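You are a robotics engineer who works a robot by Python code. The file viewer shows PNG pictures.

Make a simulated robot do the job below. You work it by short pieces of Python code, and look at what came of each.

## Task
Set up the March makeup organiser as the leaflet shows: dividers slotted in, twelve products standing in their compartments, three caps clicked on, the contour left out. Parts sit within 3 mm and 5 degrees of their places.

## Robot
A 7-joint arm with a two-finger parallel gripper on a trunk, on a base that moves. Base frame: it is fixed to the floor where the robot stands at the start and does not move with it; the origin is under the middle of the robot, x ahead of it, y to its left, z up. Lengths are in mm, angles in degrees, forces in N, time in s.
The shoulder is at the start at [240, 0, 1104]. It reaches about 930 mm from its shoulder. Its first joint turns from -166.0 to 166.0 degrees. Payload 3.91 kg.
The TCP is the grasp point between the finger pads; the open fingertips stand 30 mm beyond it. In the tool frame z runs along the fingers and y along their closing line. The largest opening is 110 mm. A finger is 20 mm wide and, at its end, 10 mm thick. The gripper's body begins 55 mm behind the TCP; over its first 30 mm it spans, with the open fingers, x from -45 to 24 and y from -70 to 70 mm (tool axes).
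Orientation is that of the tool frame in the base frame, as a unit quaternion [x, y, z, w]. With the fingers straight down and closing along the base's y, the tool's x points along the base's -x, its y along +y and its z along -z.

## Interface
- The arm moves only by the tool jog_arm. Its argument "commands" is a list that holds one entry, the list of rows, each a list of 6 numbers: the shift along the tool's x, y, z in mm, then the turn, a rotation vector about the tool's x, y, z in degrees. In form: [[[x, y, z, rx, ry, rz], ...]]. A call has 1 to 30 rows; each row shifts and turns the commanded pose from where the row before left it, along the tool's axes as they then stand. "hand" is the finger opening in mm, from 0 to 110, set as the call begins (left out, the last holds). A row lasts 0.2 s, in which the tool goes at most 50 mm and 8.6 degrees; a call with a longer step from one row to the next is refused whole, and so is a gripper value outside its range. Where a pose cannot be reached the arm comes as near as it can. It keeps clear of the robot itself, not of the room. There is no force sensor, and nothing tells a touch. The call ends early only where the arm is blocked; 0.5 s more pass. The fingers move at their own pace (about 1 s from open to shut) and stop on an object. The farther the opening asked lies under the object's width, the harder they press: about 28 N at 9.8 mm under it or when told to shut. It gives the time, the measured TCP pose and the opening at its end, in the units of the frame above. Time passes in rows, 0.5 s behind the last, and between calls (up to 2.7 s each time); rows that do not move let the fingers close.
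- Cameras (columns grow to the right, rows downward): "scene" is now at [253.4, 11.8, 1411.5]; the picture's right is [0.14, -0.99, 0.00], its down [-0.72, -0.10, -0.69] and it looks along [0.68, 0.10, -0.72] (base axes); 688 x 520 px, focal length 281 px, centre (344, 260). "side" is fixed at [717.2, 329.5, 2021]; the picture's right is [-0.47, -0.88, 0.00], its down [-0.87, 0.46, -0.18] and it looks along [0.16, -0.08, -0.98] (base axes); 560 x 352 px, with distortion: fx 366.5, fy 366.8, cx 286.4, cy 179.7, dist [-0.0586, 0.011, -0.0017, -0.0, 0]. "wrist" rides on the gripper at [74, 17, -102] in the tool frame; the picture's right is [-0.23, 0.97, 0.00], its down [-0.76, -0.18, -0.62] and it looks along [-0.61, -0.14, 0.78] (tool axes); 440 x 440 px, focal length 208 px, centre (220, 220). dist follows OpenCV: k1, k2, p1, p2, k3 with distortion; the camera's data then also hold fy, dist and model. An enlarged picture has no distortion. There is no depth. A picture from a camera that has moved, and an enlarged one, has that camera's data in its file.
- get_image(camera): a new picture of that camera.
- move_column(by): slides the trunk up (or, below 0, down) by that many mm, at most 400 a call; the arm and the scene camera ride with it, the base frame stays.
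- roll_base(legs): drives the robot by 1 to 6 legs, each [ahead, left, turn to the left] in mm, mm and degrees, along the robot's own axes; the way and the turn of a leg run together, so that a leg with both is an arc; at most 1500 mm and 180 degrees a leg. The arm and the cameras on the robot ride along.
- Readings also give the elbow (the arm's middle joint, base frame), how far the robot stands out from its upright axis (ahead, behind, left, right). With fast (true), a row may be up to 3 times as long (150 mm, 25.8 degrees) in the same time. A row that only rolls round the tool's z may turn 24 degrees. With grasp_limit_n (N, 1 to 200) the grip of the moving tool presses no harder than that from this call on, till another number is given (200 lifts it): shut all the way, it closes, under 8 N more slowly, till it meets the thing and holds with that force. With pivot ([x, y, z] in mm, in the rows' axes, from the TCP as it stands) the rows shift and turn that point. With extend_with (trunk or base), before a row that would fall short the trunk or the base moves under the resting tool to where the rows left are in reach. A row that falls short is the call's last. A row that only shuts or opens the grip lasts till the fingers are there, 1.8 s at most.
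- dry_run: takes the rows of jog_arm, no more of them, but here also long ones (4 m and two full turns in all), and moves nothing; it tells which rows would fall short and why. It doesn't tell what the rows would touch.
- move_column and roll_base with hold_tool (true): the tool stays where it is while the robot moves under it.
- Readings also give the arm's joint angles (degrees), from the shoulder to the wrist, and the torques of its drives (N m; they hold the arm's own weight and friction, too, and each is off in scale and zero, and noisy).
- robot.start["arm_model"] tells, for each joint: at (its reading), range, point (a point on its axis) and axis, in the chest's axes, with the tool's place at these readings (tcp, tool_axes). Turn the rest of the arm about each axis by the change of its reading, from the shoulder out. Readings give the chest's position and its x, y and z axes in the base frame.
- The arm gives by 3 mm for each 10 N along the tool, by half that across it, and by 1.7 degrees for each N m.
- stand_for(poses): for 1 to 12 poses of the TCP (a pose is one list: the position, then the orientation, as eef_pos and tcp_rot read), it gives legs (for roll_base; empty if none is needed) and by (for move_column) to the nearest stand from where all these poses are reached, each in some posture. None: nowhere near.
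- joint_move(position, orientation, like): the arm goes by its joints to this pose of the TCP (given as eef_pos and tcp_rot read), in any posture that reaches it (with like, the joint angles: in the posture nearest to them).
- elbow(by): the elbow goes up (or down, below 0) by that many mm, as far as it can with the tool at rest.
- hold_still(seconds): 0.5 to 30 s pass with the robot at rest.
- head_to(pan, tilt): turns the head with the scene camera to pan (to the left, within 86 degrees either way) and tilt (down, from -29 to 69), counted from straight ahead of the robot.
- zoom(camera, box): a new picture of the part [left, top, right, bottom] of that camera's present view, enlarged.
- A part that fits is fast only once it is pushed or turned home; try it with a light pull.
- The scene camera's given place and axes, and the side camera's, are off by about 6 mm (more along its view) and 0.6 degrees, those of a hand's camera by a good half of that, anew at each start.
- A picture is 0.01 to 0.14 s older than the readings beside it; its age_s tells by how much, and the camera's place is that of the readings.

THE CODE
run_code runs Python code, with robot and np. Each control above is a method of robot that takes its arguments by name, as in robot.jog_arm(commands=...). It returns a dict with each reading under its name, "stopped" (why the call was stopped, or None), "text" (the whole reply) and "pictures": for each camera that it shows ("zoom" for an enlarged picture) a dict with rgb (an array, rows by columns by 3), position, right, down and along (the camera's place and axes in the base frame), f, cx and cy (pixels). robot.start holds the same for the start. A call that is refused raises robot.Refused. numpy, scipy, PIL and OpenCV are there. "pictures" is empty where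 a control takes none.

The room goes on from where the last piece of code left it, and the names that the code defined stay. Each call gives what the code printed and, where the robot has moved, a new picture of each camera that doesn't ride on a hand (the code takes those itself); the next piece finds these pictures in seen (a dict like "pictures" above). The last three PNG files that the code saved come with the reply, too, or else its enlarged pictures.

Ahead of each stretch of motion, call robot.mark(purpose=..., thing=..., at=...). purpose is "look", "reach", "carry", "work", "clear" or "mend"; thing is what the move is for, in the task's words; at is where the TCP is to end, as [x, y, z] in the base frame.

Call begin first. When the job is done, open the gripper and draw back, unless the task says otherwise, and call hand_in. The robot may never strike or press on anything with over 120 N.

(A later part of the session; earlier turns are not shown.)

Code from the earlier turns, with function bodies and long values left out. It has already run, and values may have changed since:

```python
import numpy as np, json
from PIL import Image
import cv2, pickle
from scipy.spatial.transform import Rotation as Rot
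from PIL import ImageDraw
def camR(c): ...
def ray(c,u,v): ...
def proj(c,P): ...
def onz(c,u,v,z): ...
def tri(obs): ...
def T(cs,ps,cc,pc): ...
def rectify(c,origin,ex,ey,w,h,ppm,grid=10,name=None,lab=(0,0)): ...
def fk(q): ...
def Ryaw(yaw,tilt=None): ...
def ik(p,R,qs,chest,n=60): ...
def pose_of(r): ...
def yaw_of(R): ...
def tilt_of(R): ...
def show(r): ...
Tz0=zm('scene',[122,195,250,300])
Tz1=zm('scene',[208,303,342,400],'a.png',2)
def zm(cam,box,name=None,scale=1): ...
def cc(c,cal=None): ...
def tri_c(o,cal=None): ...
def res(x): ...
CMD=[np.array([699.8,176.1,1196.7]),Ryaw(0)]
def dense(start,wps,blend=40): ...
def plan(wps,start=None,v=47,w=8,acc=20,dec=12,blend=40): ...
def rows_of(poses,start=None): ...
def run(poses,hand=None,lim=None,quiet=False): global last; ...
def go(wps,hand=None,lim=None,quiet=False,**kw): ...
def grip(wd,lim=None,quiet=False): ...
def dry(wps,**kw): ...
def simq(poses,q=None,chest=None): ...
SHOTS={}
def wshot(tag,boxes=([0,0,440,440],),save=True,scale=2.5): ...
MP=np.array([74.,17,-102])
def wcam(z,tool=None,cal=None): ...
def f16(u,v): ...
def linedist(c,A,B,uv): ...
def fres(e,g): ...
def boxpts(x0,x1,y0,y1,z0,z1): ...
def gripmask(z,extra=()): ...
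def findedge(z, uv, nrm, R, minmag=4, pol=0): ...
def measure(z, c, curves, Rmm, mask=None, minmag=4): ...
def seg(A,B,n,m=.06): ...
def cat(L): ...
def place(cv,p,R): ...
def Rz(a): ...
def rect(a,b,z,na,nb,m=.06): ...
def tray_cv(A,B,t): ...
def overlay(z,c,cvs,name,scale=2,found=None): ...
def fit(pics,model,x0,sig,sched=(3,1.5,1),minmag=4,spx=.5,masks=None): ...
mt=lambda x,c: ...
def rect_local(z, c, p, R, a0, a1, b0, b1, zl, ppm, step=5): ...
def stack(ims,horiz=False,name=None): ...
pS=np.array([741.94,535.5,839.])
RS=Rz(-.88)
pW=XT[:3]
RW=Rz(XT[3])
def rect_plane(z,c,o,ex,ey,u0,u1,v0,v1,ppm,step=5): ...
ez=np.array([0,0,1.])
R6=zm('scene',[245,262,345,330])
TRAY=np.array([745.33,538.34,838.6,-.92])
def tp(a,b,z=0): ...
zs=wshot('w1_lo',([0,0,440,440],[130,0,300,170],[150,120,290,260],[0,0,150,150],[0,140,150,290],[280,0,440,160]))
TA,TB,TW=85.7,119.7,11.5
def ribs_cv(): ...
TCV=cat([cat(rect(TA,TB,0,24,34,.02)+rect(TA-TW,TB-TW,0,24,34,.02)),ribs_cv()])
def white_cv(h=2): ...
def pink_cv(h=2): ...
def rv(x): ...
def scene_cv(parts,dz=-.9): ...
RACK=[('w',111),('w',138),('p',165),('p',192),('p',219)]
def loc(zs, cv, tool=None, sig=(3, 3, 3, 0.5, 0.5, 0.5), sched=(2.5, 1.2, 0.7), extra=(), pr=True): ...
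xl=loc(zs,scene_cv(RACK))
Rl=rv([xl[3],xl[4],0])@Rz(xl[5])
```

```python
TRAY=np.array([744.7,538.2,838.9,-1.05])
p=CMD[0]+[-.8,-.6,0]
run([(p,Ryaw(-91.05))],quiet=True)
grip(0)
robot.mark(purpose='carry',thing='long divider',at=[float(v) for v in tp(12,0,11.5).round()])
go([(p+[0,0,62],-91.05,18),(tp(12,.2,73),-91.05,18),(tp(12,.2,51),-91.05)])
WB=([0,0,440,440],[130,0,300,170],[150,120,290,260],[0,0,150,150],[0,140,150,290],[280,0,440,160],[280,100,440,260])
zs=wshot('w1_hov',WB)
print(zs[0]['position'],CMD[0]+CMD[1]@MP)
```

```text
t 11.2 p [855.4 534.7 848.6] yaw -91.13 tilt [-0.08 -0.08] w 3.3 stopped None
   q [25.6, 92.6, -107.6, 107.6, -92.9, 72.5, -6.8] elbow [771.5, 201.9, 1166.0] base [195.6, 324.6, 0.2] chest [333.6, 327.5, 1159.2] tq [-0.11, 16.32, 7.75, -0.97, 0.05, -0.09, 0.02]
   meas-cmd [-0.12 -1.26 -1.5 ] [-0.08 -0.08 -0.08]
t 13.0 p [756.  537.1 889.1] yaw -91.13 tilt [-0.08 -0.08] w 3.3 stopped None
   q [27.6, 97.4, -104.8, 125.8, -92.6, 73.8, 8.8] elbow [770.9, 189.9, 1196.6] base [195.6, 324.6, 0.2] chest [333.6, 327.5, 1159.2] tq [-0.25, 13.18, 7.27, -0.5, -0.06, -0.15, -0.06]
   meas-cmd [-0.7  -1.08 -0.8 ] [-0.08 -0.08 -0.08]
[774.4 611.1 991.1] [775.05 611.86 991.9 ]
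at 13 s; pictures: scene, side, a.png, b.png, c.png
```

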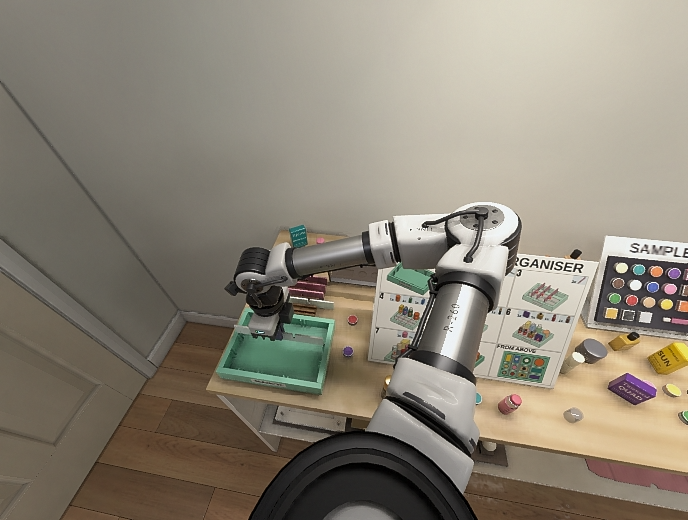

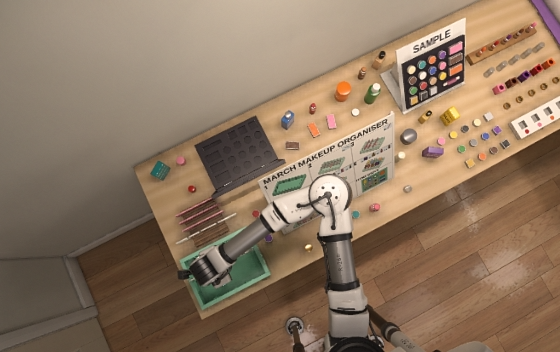

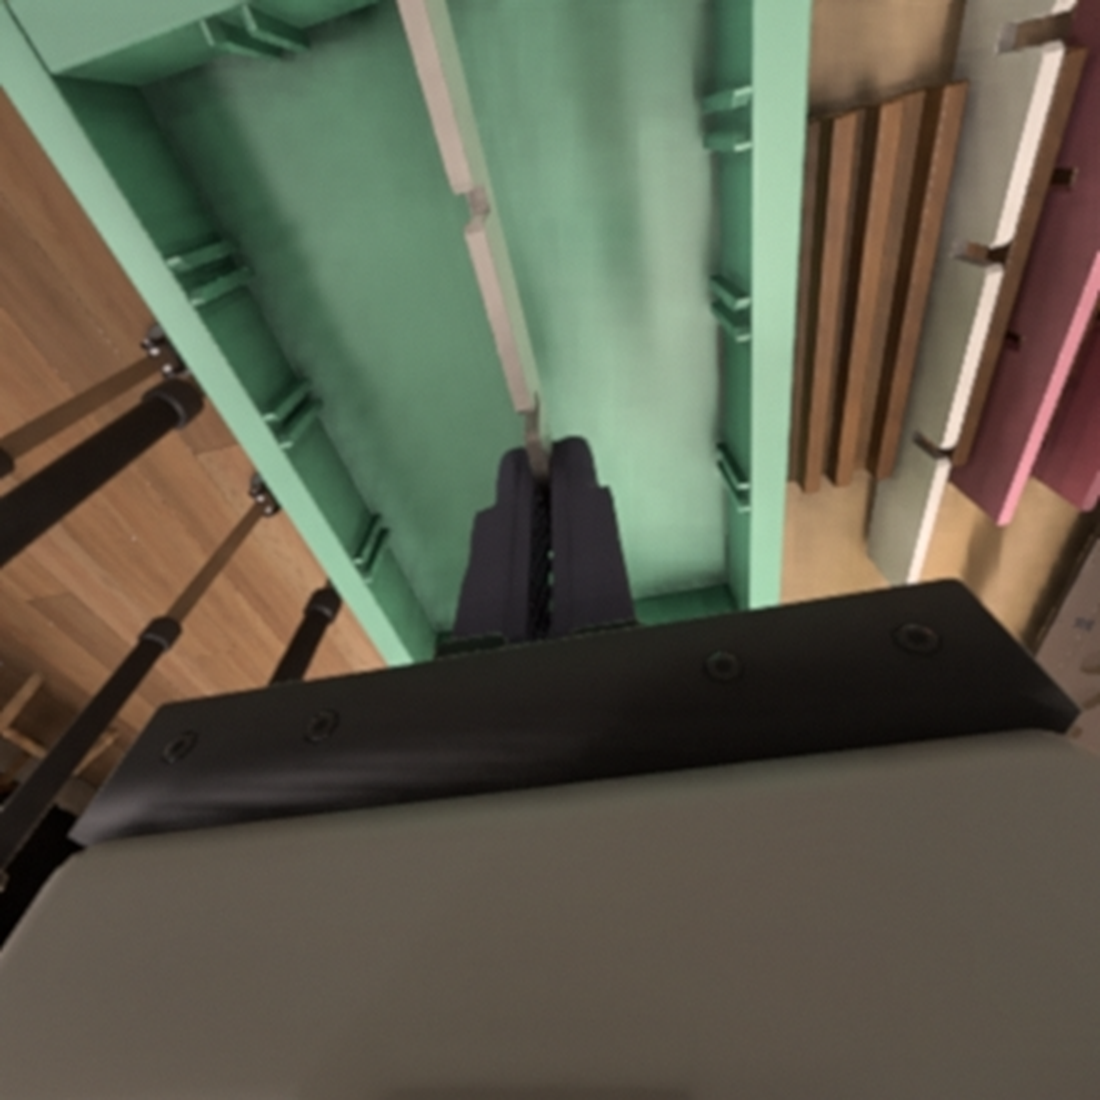

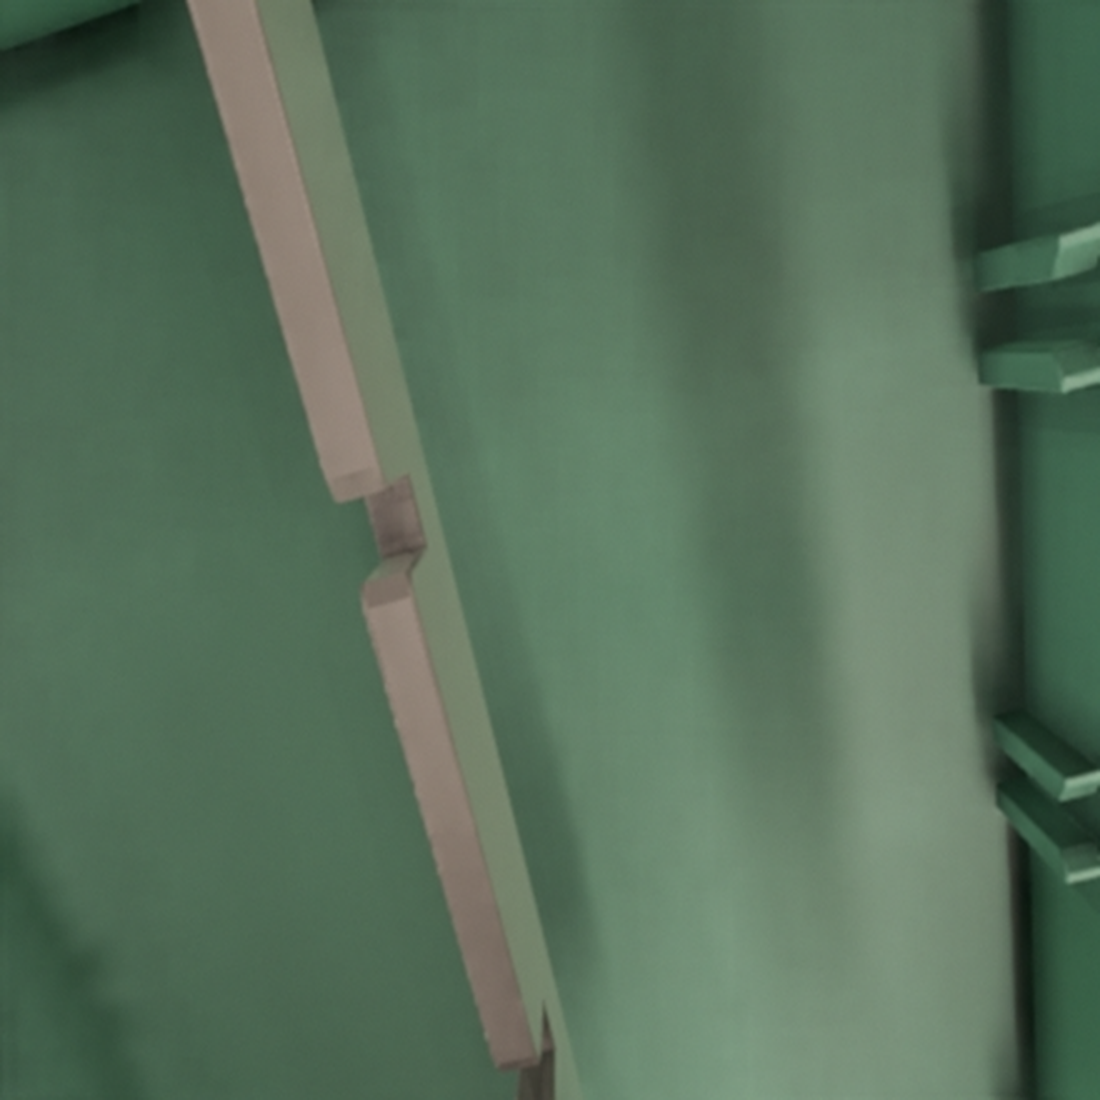

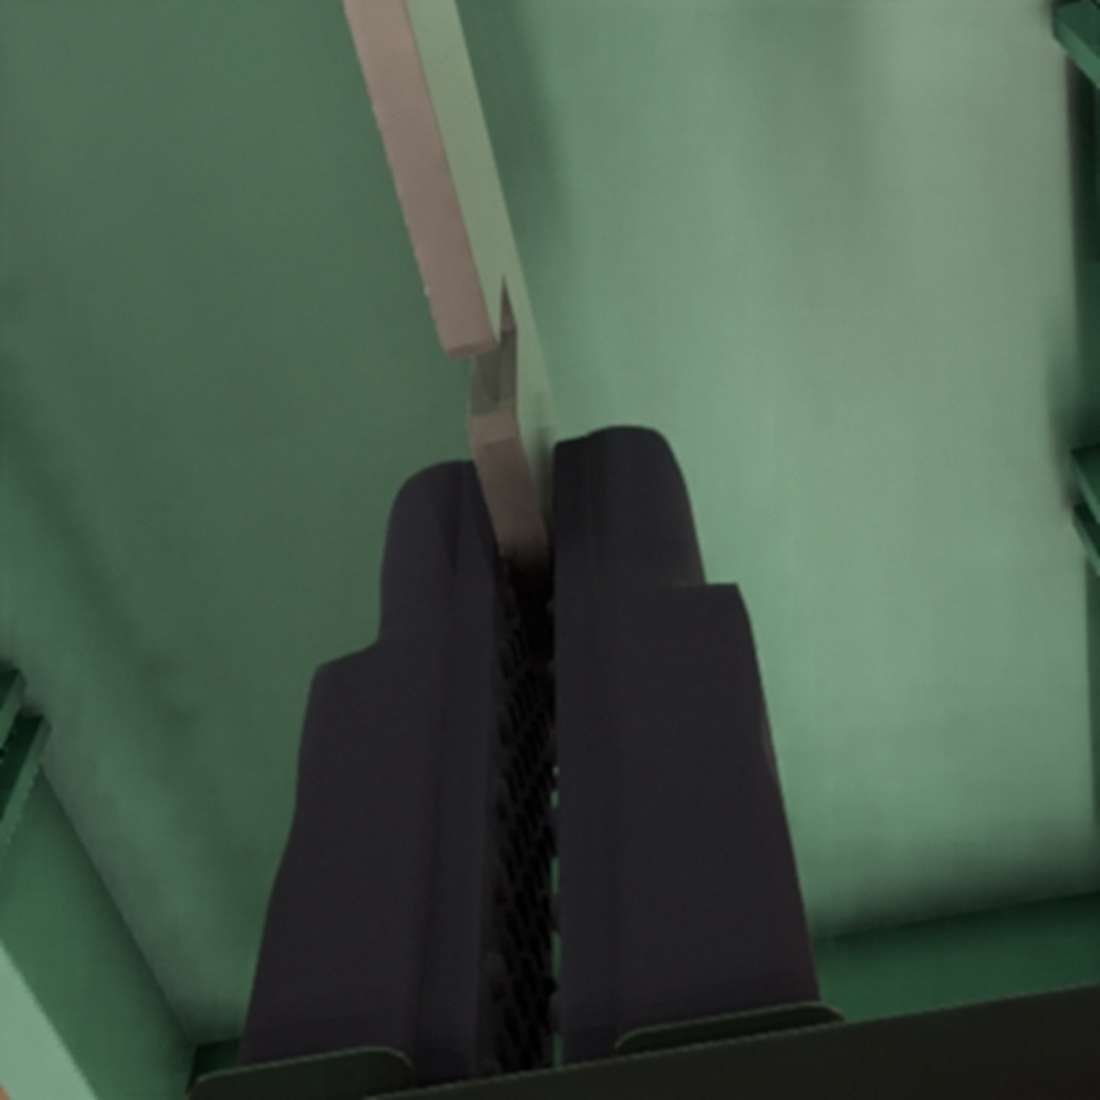

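```python
def whiteheld_cv(hn=2.6,hc=4.0,dn=16.3,dc=1.5,H=31.5):
    L=[]
    for b0,b1,n in((107.3,70,12),(62,26,12),(18,11,3)):
        for s in(1,-1): L.append(seg([s*2,b0,0],[s*2,b1,0],n,.1))
    L.append(seg([-2,107,-H],[-2,15,-H],20) if False else seg([2,107,-H],[2,15,-H],20))
    X=lambda b,z:seg([-2,b,z],[2,b,z],4,.25)
    L+=[X(66+hn,-dc),X(66+hc,0),X(66-hc,0),X(66-hn,-dn),X(22-hc,0),X(22+hc,0),X(22-hn,-dc)]
    return cat(L)
def held_fit(zs,cvf,x0,sig,tool=None,sched=(1.5,.8,.45)):
    tool=tool or zs[0]['cmd'];pics=[(z,wcam(z,tool)) for z in zs]
    m=lambda x,c:place(cvf(x),x[:3],rv([x[3],x[4],0])@Rz(x[5]))
    x,i=fit(pics,m,x0,sig,sched,minmag=2.5);print('held',x,'n',i['n'],'med %.2f inl %.2f'%(i['med'],i['inl']),'sd',i['sd']);return x,m
zl=SHOTS['w1_lo']
x1,m=held_fit(zl[1:3],lambda x:whiteheld_cv(*x[6:]),np.r_[xl[:3]+Rl@[111,0,-.9],xl[3:6],2.6,4,16.3,1.5,31.5],[.3,.3,.05,.05,.1,.1,.5,.5,1,.5,.5],sched=(.6,.4))
print('in rack rel',Rl.T@(x1[:3]-xl[:3]))
WG=x1[6:]
x2,m=held_fit(zs[1:3],lambda x:whiteheld_cv(*WG),np.r_[CMD[0]+[0,1.2,-11.5],0,0,-1.05],[1,2,2,1,.5,.5],sched=(.9,.6,.4))
divbox=boxpts(-110,110,-2.5,2.5,10,45)
xt=loc(zs,TCV,extra=[divbox]);Rt=rv([xt[3],xt[4],0])@Rz(xt[5]);Rd=rv([x2[3],x2[4],0])@Rz(x2[5])
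for b in(107.3,0,-107.3): print(b,'bottom in tray',Rt.T@(x2[:3]+Rd@[0,b,-31.5]-xt[:3]))
overlay(zs[1],wcam(zs[1],CMD),[m(x2,None)],'a.png',2.5)
E1=zm('scene',[215,295,345,395],'b.png',2)
E2=zm('side',[172,226,276,312],'c.png',2.4)
```

```text
held [855.4  535.85 837.81   0.04  -0.16  -1.18   2.44   3.99  14.37   1.63  31.7 ] n 113 med 0.13 inl 0.99 sd [0.04 0.03 0.12 0.07 0.12 0.03 0.04 0.02 0.88 0.15 0.55]
in rack rel [111.01   0.19  -0.97]
held [756.74 539.27 877.01  -0.24   0.11  -0.86] n 99 med 0.10 inl 0.95 sd [0.04 0.02 0.16 0.21 0.05 0.05]
tray seen [745.25 538.77 838.63  -0.01  -0.11  -0.7 ] n 285 med 0.23 inl 1.00 sd [0.03 0.02 0.04 0.04 0.05 0.01]
107.3 bottom in tray [ 11.73 107.8    6.42]
0 bottom in tray [11.44  0.51  6.85]
-107.3 bottom in tray [  11.15 -106.79    7.28]
at 13 s; pictures: a.png, b.png, c.png
```

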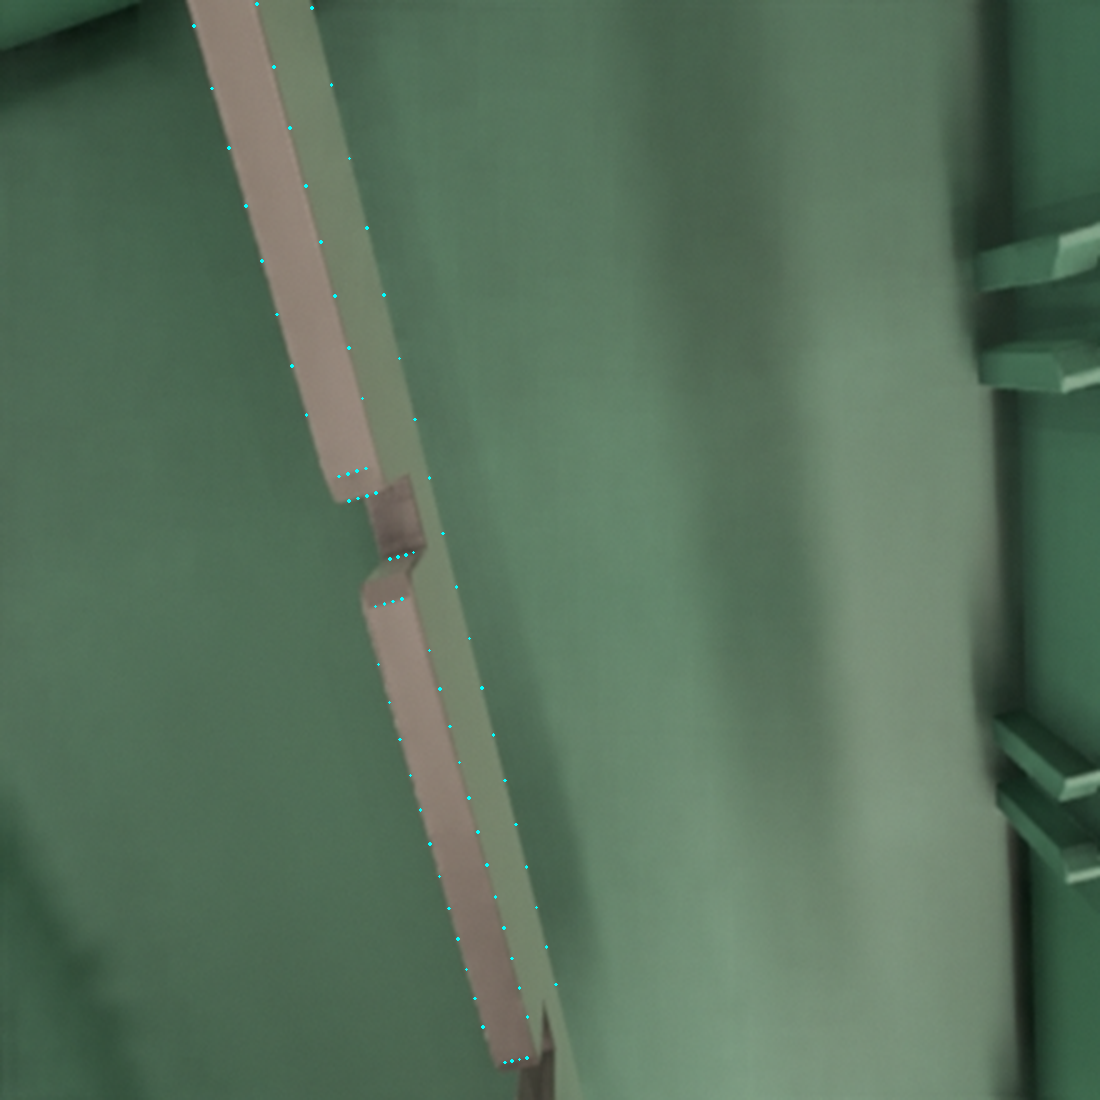

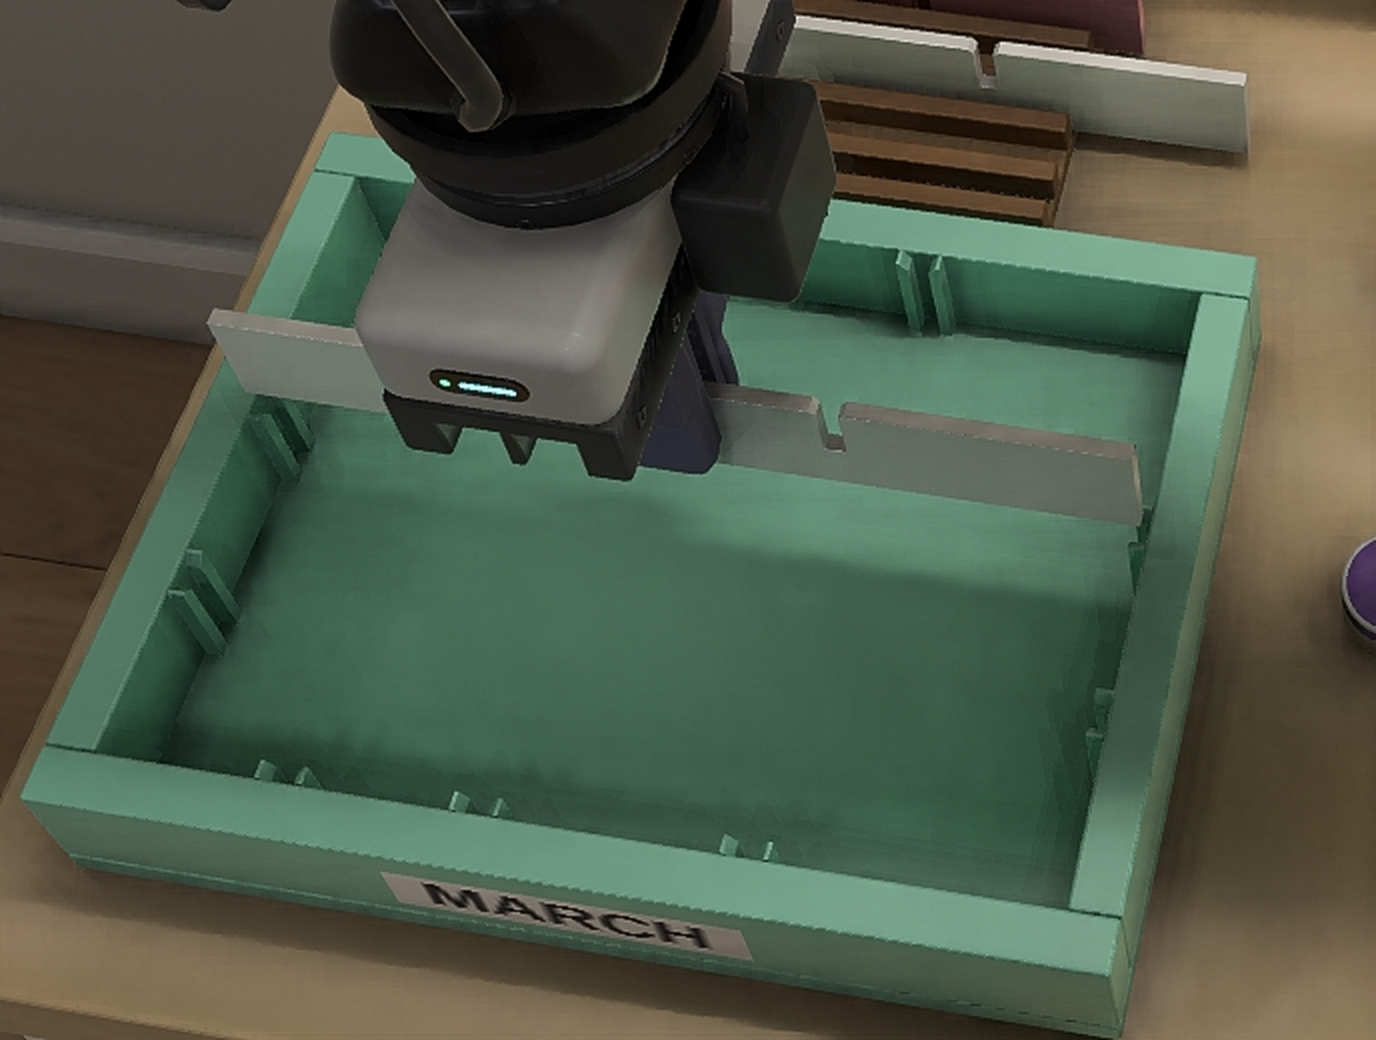

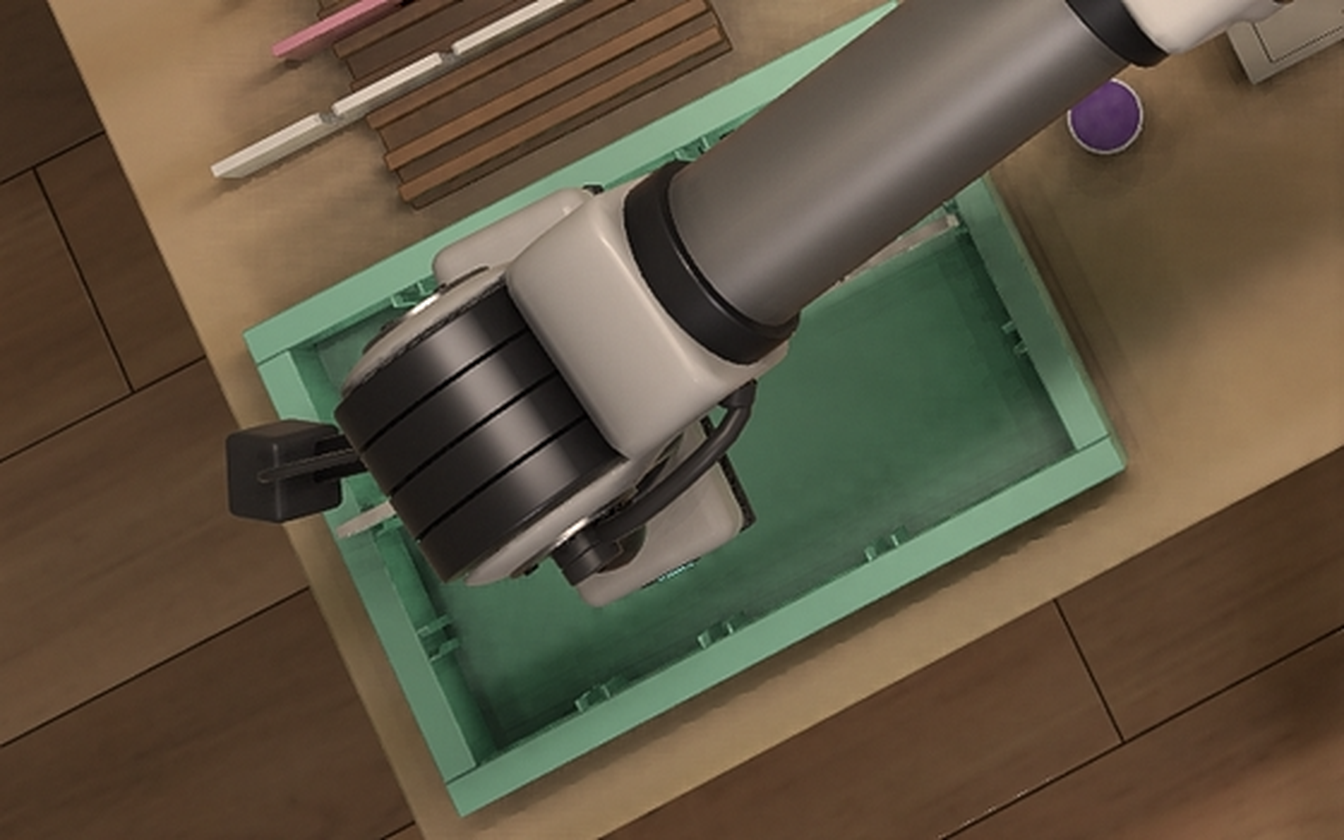

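```python
def traycam(z,p0=None,yaw0=None,sched=(2,1,.6)):
    # returns the camera expressed in the tray frame, from the tray's rim in the picture
    c=cc(z);p0=pS if p0 is None else p0;yaw0=-.88 if yaw0 is None else yaw0
    m=lambda x,c:place(TCV,x[:3],Rz(x[3]))
    x,i=fit([(z,c)],m,np.r_[p0,yaw0],[3,3,2,.5],sched);print(z['cam'],'tray',x,i['n'],'%.2f %.2f'%(i['med'],i['inl']))
    R=Rz(x[3]);d=dict(c);d['position']=R.T@(c['position']-x[:3]);d['right'],d['down'],d['along']=(R.T@camR(c)).T;return d
c1=traycam(E1);c2=traycam(E2)
def slab_cv(L,H=31.5,rngs=None):
    S=[]
    for b0,b1,n in rngs: S+=[seg([-2,b0,0],[-2,b1,0],n),seg([2,b0,0],[2,b1,0],n),seg([-2,b0,-H],[-2,b1,-H],n)]
    S+=[seg([-2,s*L,0],[-2,s*L,-H],8,.15) for s in(1,-1)]+[seg([-2,s*L,0],[2,s*L,0],3,.25) for s in(1,-1)]
    return cat(S)
m=lambda x,c:place(slab_cv(x[6],x[7],[(107,80,10),(-45,-107,16)]),x[:3],rv([x[3],x[4],0])@Rz(x[5]))
x,i=fit([(E1,c1),(E2,c2)],m,[11.5,.4,38.3,0,0,-.1,107.3,31.5],[1,1,1,.3,.2,.3,.5,.5],(1,.7,.5),minmag=3);print(x,i['n'],i['med'],i['inl'],i['sd'])
overlay(E1,c1,[m(x,None)],'a.png',2)
```

```text
scene tray [741.84 535.2  839.28  -0.88] 219 0.26 0.98
side tray [741.92 535.5  839.39  -0.89] 209 0.10 1.00
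[ 11.23   0.48  38.14  -0.04  -0.16  -0.27 107.22  31.36] 150 0.10693642057098551 0.94 [0.09 0.09 0.19 0.09 0.19 0.04 0.09 0.22]
at 13 s; pictures: a.png
```

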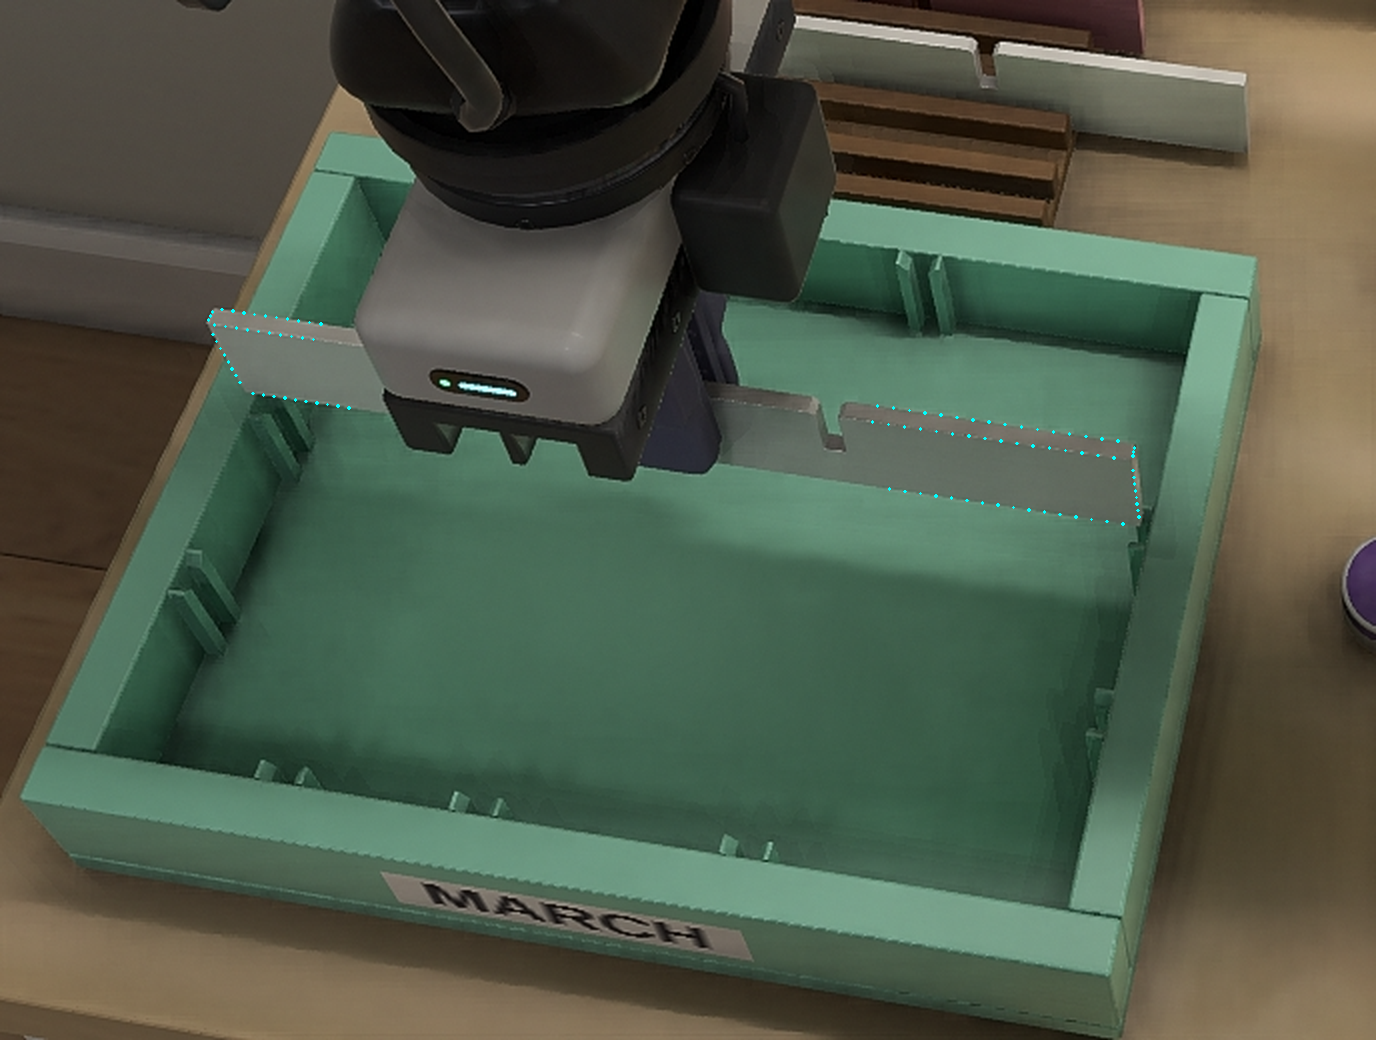

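```python
def chk_white(a,ztop,save=True):
    E1=zm('scene',[215,295,345,395],'b.png' if save else None,2);E2=zm('side',[172,226,276,312])
    c1=traycam(E1);c2=traycam(E2)
    def cv(x):
        S=[]
        for b0,b1,n in[(107,82,10),(-45,-107,16)]: S+=[seg([-2,b0,0],[-2,b1,0],n),seg([2,b0,0],[2,b1,0],n)]
        h=max(3,min(31.4,ztop-2))
        S+=[seg([-2,s*107.25,0],[-2,s*107.25,-h],8,.15) for s in(1,-1)]+[seg([-2,s*107.25,0],[2,s*107.25,0],3,.25) for s in(1,-1)]
        S+=[seg([-2,-45,-31.4],[-2,-95,-31.4],12)]
        return cat(S)
    m=lambda x,c:place(cv(x),x[:3],rv([x[3],x[4],0])@Rz(x[5]))
    x,i=fit([(E1,c1),(E2,c2)],m,[a,0,ztop,0,0,0],[1,1,2,.3,.2,.3],(1.4,.8,.5),minmag=3);print('divider in tray',x,i['n'],'%.2f %.2f'%(i['med'],i['inl']))
    return x
p=CMD[0]+Rz(-.9)@[.65,-.5,0]
go([(p+[0,0,-3],-90.85,2),(p+[0,0,-11],-90.85)],v=6,acc=5,dec=3)
x=chk_white(12,27.2)
```

```text
t 14.1 p [757.9 537.3 878.6] yaw -91.13 tilt [ 0. -0.] w 3.3 stopped None
   q [27.3, 96.6, -106.1, 125.3, -93.8, 73.2, 8.7] elbow [770.0, 191.2, 1188.8] base [195.6, 324.6, 0.2] chest [333.6, 327.5, 1159.2] tq [-0.02, 14.15, 7.06, -0.62, -0.13, -0.12, 0.01]
   meas-cmd [ 0.56 -0.37 -0.3 ] [ 0.    0.   -0.28]
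scene tray [741.85 535.25 839.19  -0.88] 207 0.25 1.00
side tray [741.9  535.48 839.37  -0.91] 211 0.10 0.99
divider in tray [11.93 -0.3  28.83 -0.15 -0.36 -0.13] 134 0.32 0.93
at 14 s; pictures: scene, side, b.png
```

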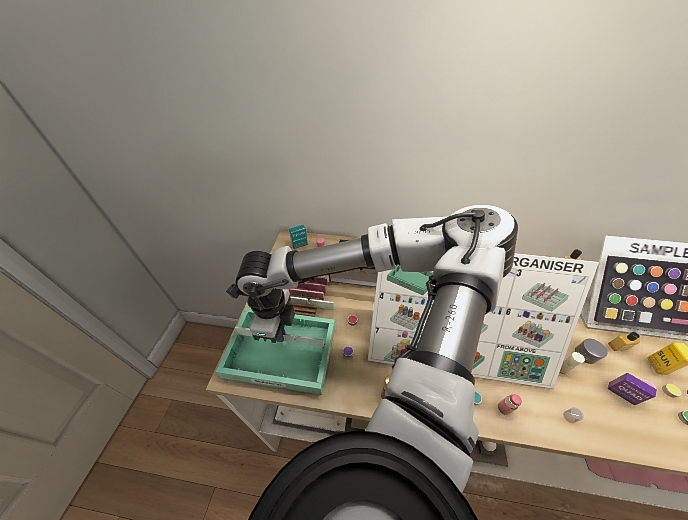

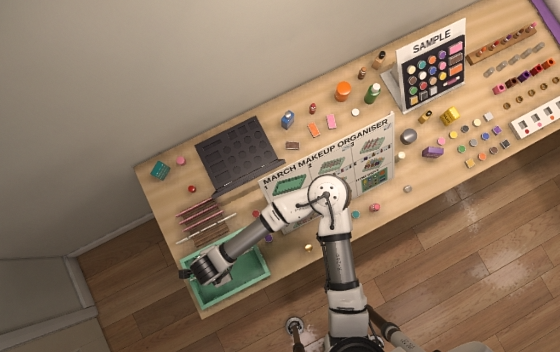

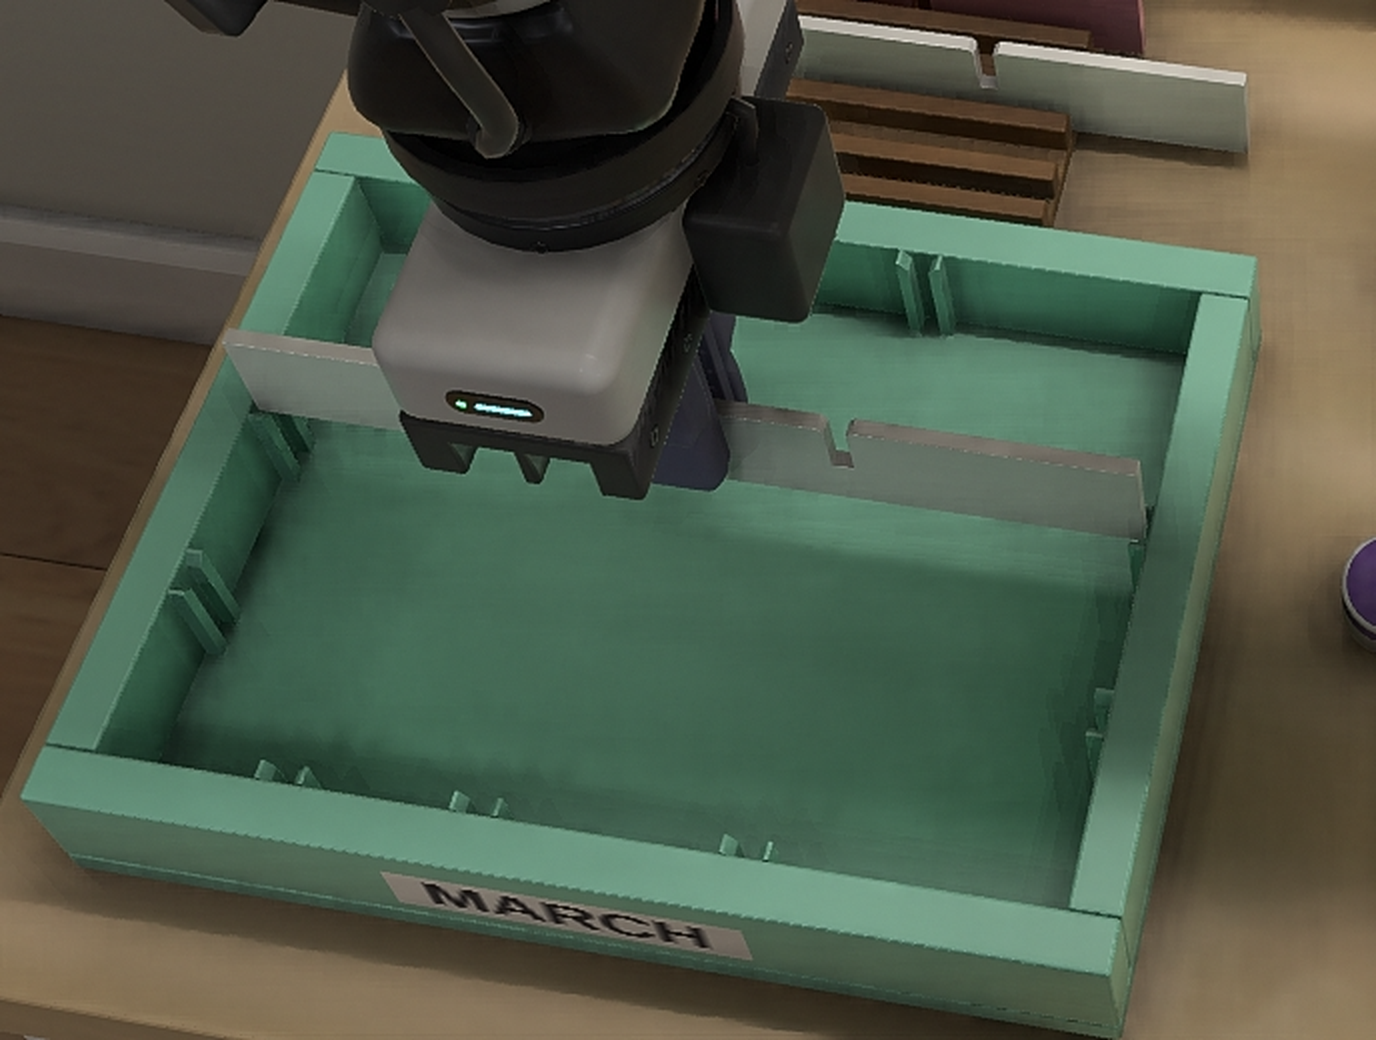

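```python
robot.mark(purpose='work',thing='long divider',at=[float(v) for v in (CMD[0]+[0,0,-28]).round()])
go([(CMD[0]+[0,0,-31],-90.85)],v=8,acc=5,dec=3)
x=chk_white(12,0)
```

```text
t 15.6 p [757.5 537.1 851.6] yaw -91.13 tilt [-0.08 -0.08] w 3.3 stopped None
   q [26.6, 93.8, -109.2, 124.1, -97.8, 72.1, 9.3] elbow [769.6, 195.1, 1170.7] base [195.6, 324.6, 0.2] chest [334.7, 325.9, 1159.5] tq [-0.02, 11.52, 3.25, -0.84, -0.11, -0.1, -0.04]
   meas-cmd [ 0.16 -0.57  3.7 ] [-0.08 -0.08 -0.28]
scene tray [741.8  535.26 839.36  -0.89] 212 0.25 0.99
side tray [741.92 535.43 839.54  -0.91] 216 0.10 1.00
divider in tray [12.01  0.3   0.76 -0.22 -0.66 -0.22] 152 0.16 0.95
at 16 s; pictures: scene, side, b.png
```

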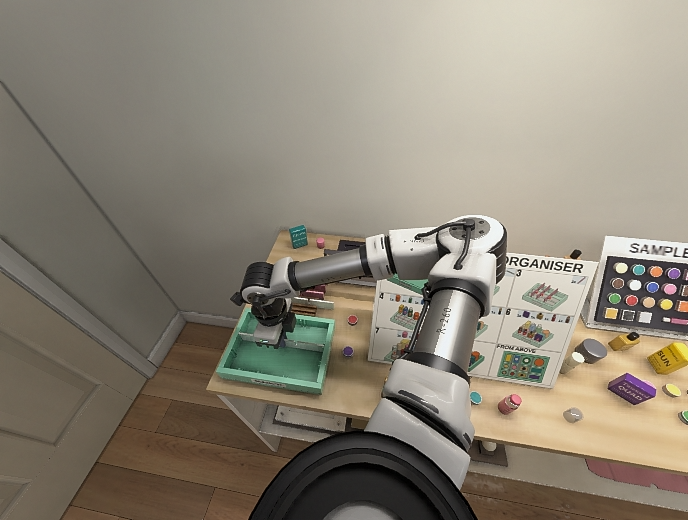

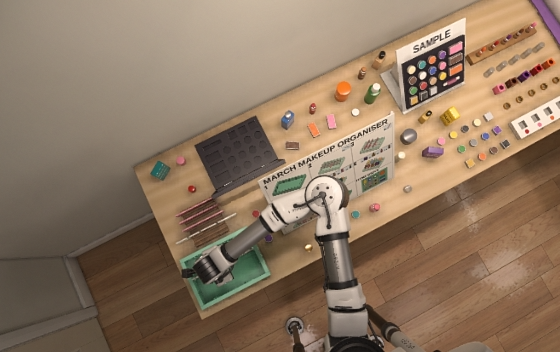

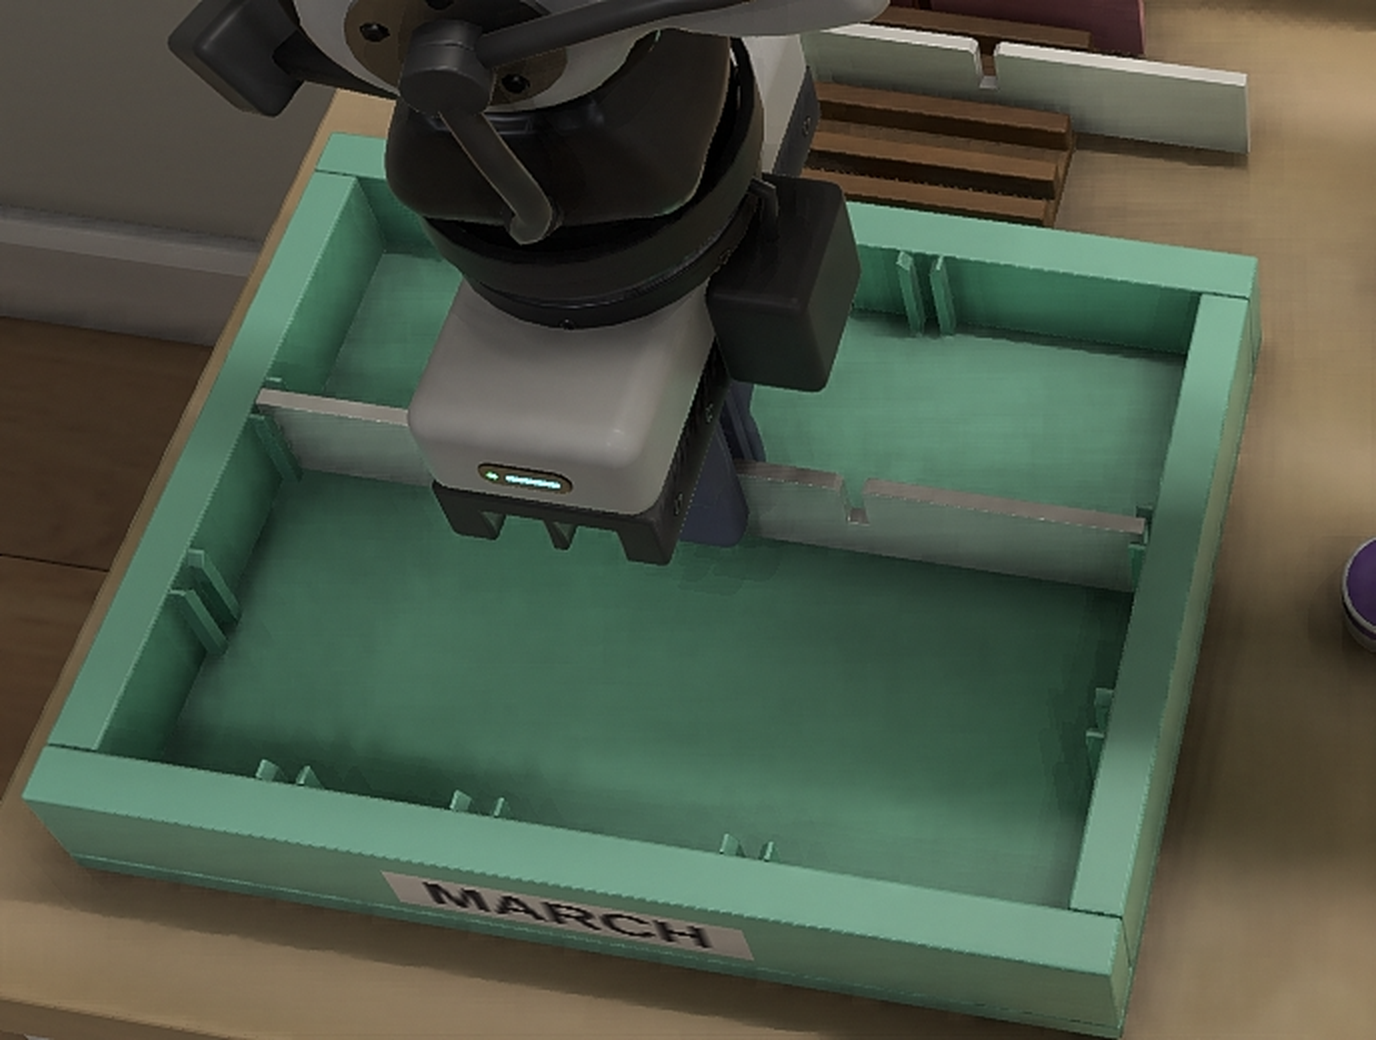

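```python
p=CMD[0].copy();R=CMD[1].copy()
run([(p+[0,0,-2],R),(p+[0,0,-3.5],R)])
run([(p+[0,0,1],R),(p+[0,0,4.5],R),(p+[0,0,6.3],R)])
x=chk_white(12,2)
```

```text
t 16.2 p [757.5 537.1 851.5] yaw -91.13 tilt [-0.16 -0.16] w 3.3 stopped None
   q [26.5, 93.8, -109.3, 124.0, -97.9, 72.1, 9.3] elbow [769.6, 195.1, 1170.7] base [195.6, 324.6, 0.2] chest [334.2, 325.5, 1159.5] tq [0.58, 9.91, 0.98, -0.41, -0.39, -0.34, -0.02]
   meas-cmd [ 0.16 -0.57  7.1 ] [-0.16 -0.16 -0.28]
t 17.1 p [757.9 536.6 855.2] yaw -91.13 tilt [-0.16  0.16] w 3.3 stopped None
   q [26.9, 94.2, -108.8, 124.3, -97.2, 72.2, 8.9] elbow [768.8, 194.5, 1172.8] base [195.6, 324.6, 0.2] chest [335.1, 326.0, 1159.1] tq [0.54, 14.93, 7.51, -1.35, -0.46, 0.14, 0.0]
   meas-cmd [ 0.56 -1.07  1.  ] [-0.16  0.16 -0.28]
scene tray [741.85 535.26 839.29  -0.88] 220 0.25 0.99
side tray [741.9  535.44 839.43  -0.9 ] 215 0.09 0.97
divider in tray [12.1  -0.81  4.07 -0.37 -0.36 -0.24] 148 0.16 0.95
at 17 s; pictures: scene, side, b.png
```

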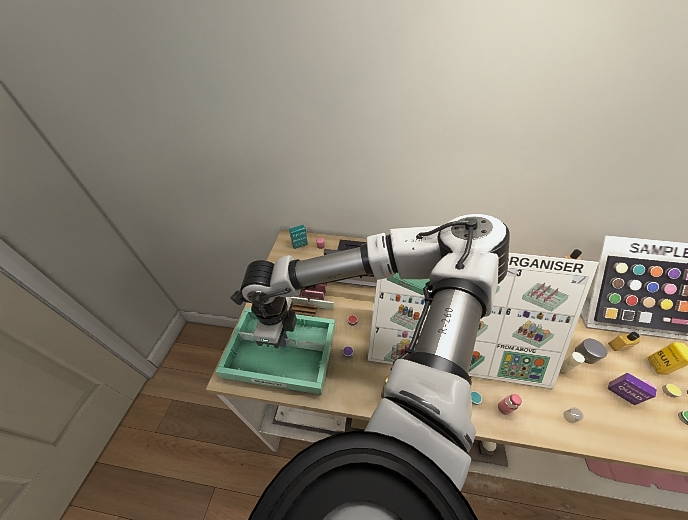

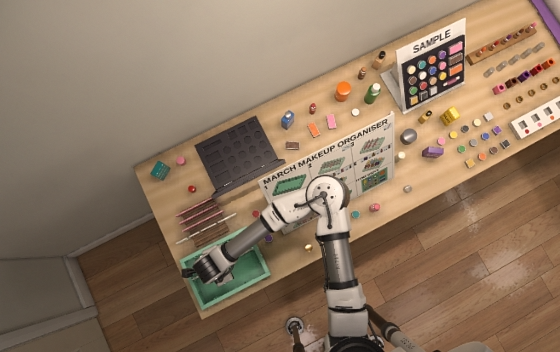

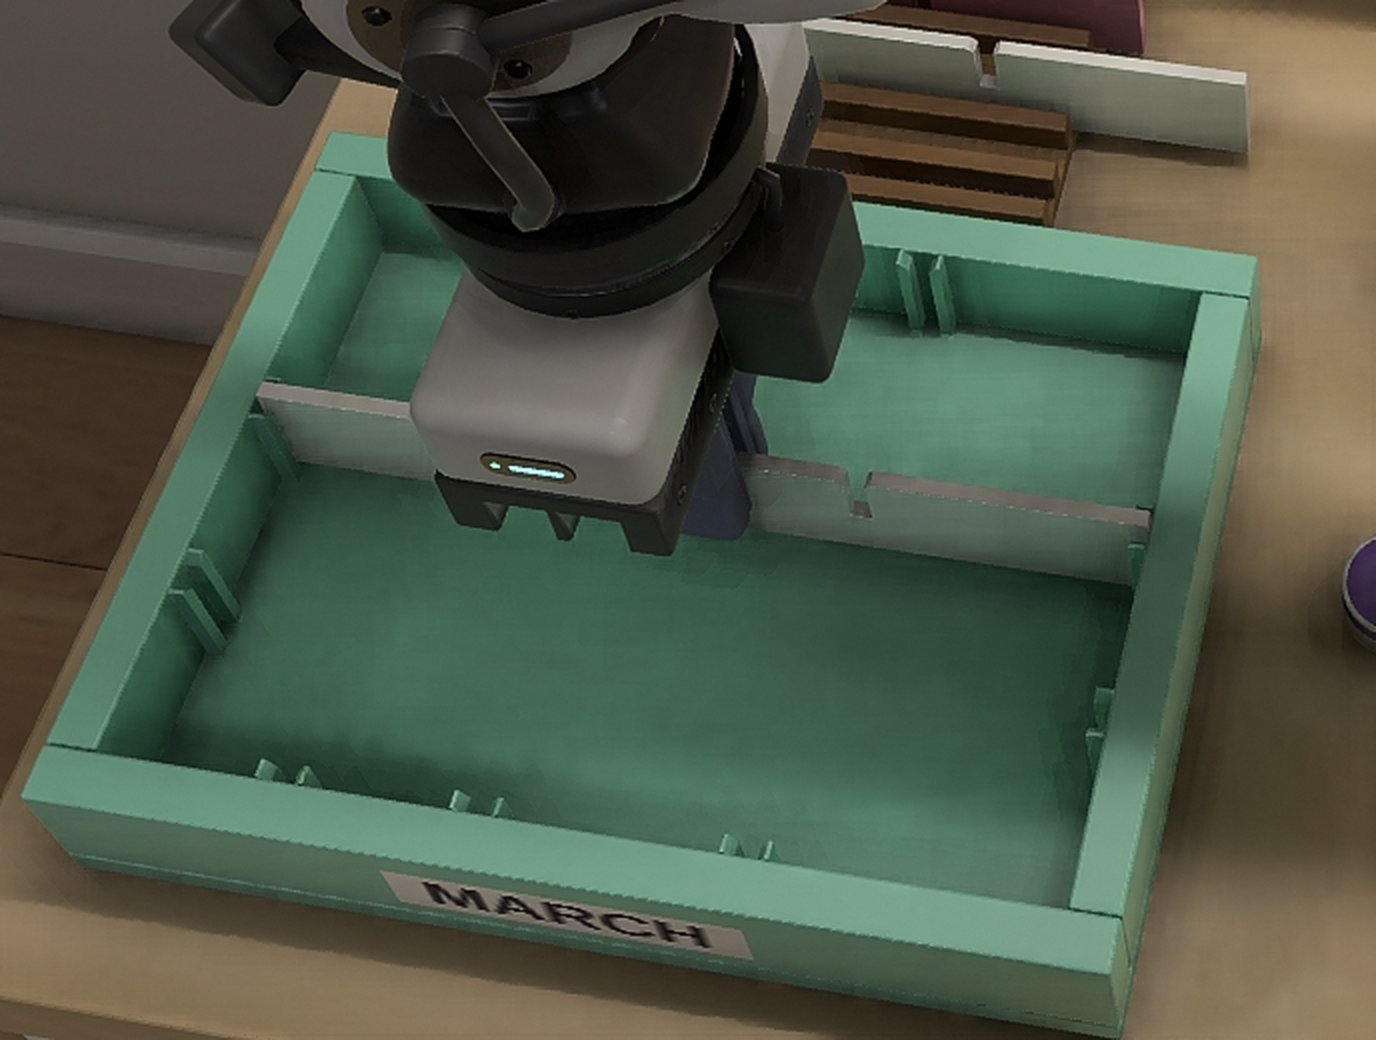

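```python
p=CMD[0].copy();R=CMD[1].copy()
run([(p+[0,.4,-2.5],R),(p+[0,.6,-4.3],R)],quiet=True)
robot.mark(purpose='clear',thing='long divider',at=[757,538,884])
grip(16,quiet=True)
robot.mark(purpose='reach',thing='second long divider',at=[float(v) for v in tp(138,0,11.5).round()])
TRAY=np.array([744.7,538.4,838.8,-.9])
go([(CMD[0]+[0,0,44],-90.9,16),(tp(137.6,0,56),-90.9,16),(tp(137.6,0,11.5),-90.9)])
zs=wshot('w2_lo',WB,save=False)
xl=loc(zs,scene_cv(RACK[1:]));Rl=rv([xl[3],xl[4],0])@Rz(xl[5]);print('tool in tray',Rl.T@(CMD[0]-xl[:3]))
x1,m=held_fit(zs[1:3],lambda x:whiteheld_cv(*WG),np.r_[xl[:3]+Rl@[138,0,-.9],xl[3:6]],[.5,.5,.2,.1,.1,.2],sched=(.6,.4));print('div-tool',x1[:3]-CMD[0])
E1=zm('scene',[215,295,345,395],'b.png',2)
Image.fromarray(zs[0]['rgb']).resize((880,880)).save('a.png')
```

```text
t 20.9 p [881.9 535.3 850.9] yaw -91.13 tilt [-0.16  0.16] w 16.0 stopped None
   q [24.5, 92.6, -107.4, 102.6, -91.2, 72.6, -11.1] elbow [774.7, 205.5, 1165.3] base [195.6, 324.6, 0.2] chest [335.2, 325.9, 1159.2] tq [0.1, 16.77, 7.88, -0.23, -0.06, -0.12, 0.02]
   meas-cmd [-0.38 -0.94  0.6 ] [-0.16  0.16 -0.23]
tray seen [745.35 538.12 837.18  -0.02   0.26  -0.7 ] n 387 med 0.25 inl 0.94 sd [0.02 0.05 0.07 0.04 0.03 0.02]
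tool in tray [136.88  -0.21  13.75]
held [883.36 536.6  835.45  -0.1   -0.35  -0.66] n 109 med 0.13 inl 0.98 sd [0.04 0.02 0.11 0.12 0.06 0.04]
div-tool [  1.08   0.36 -14.85]
at 21 s; pictures: scene, side, b.png, a.png
```

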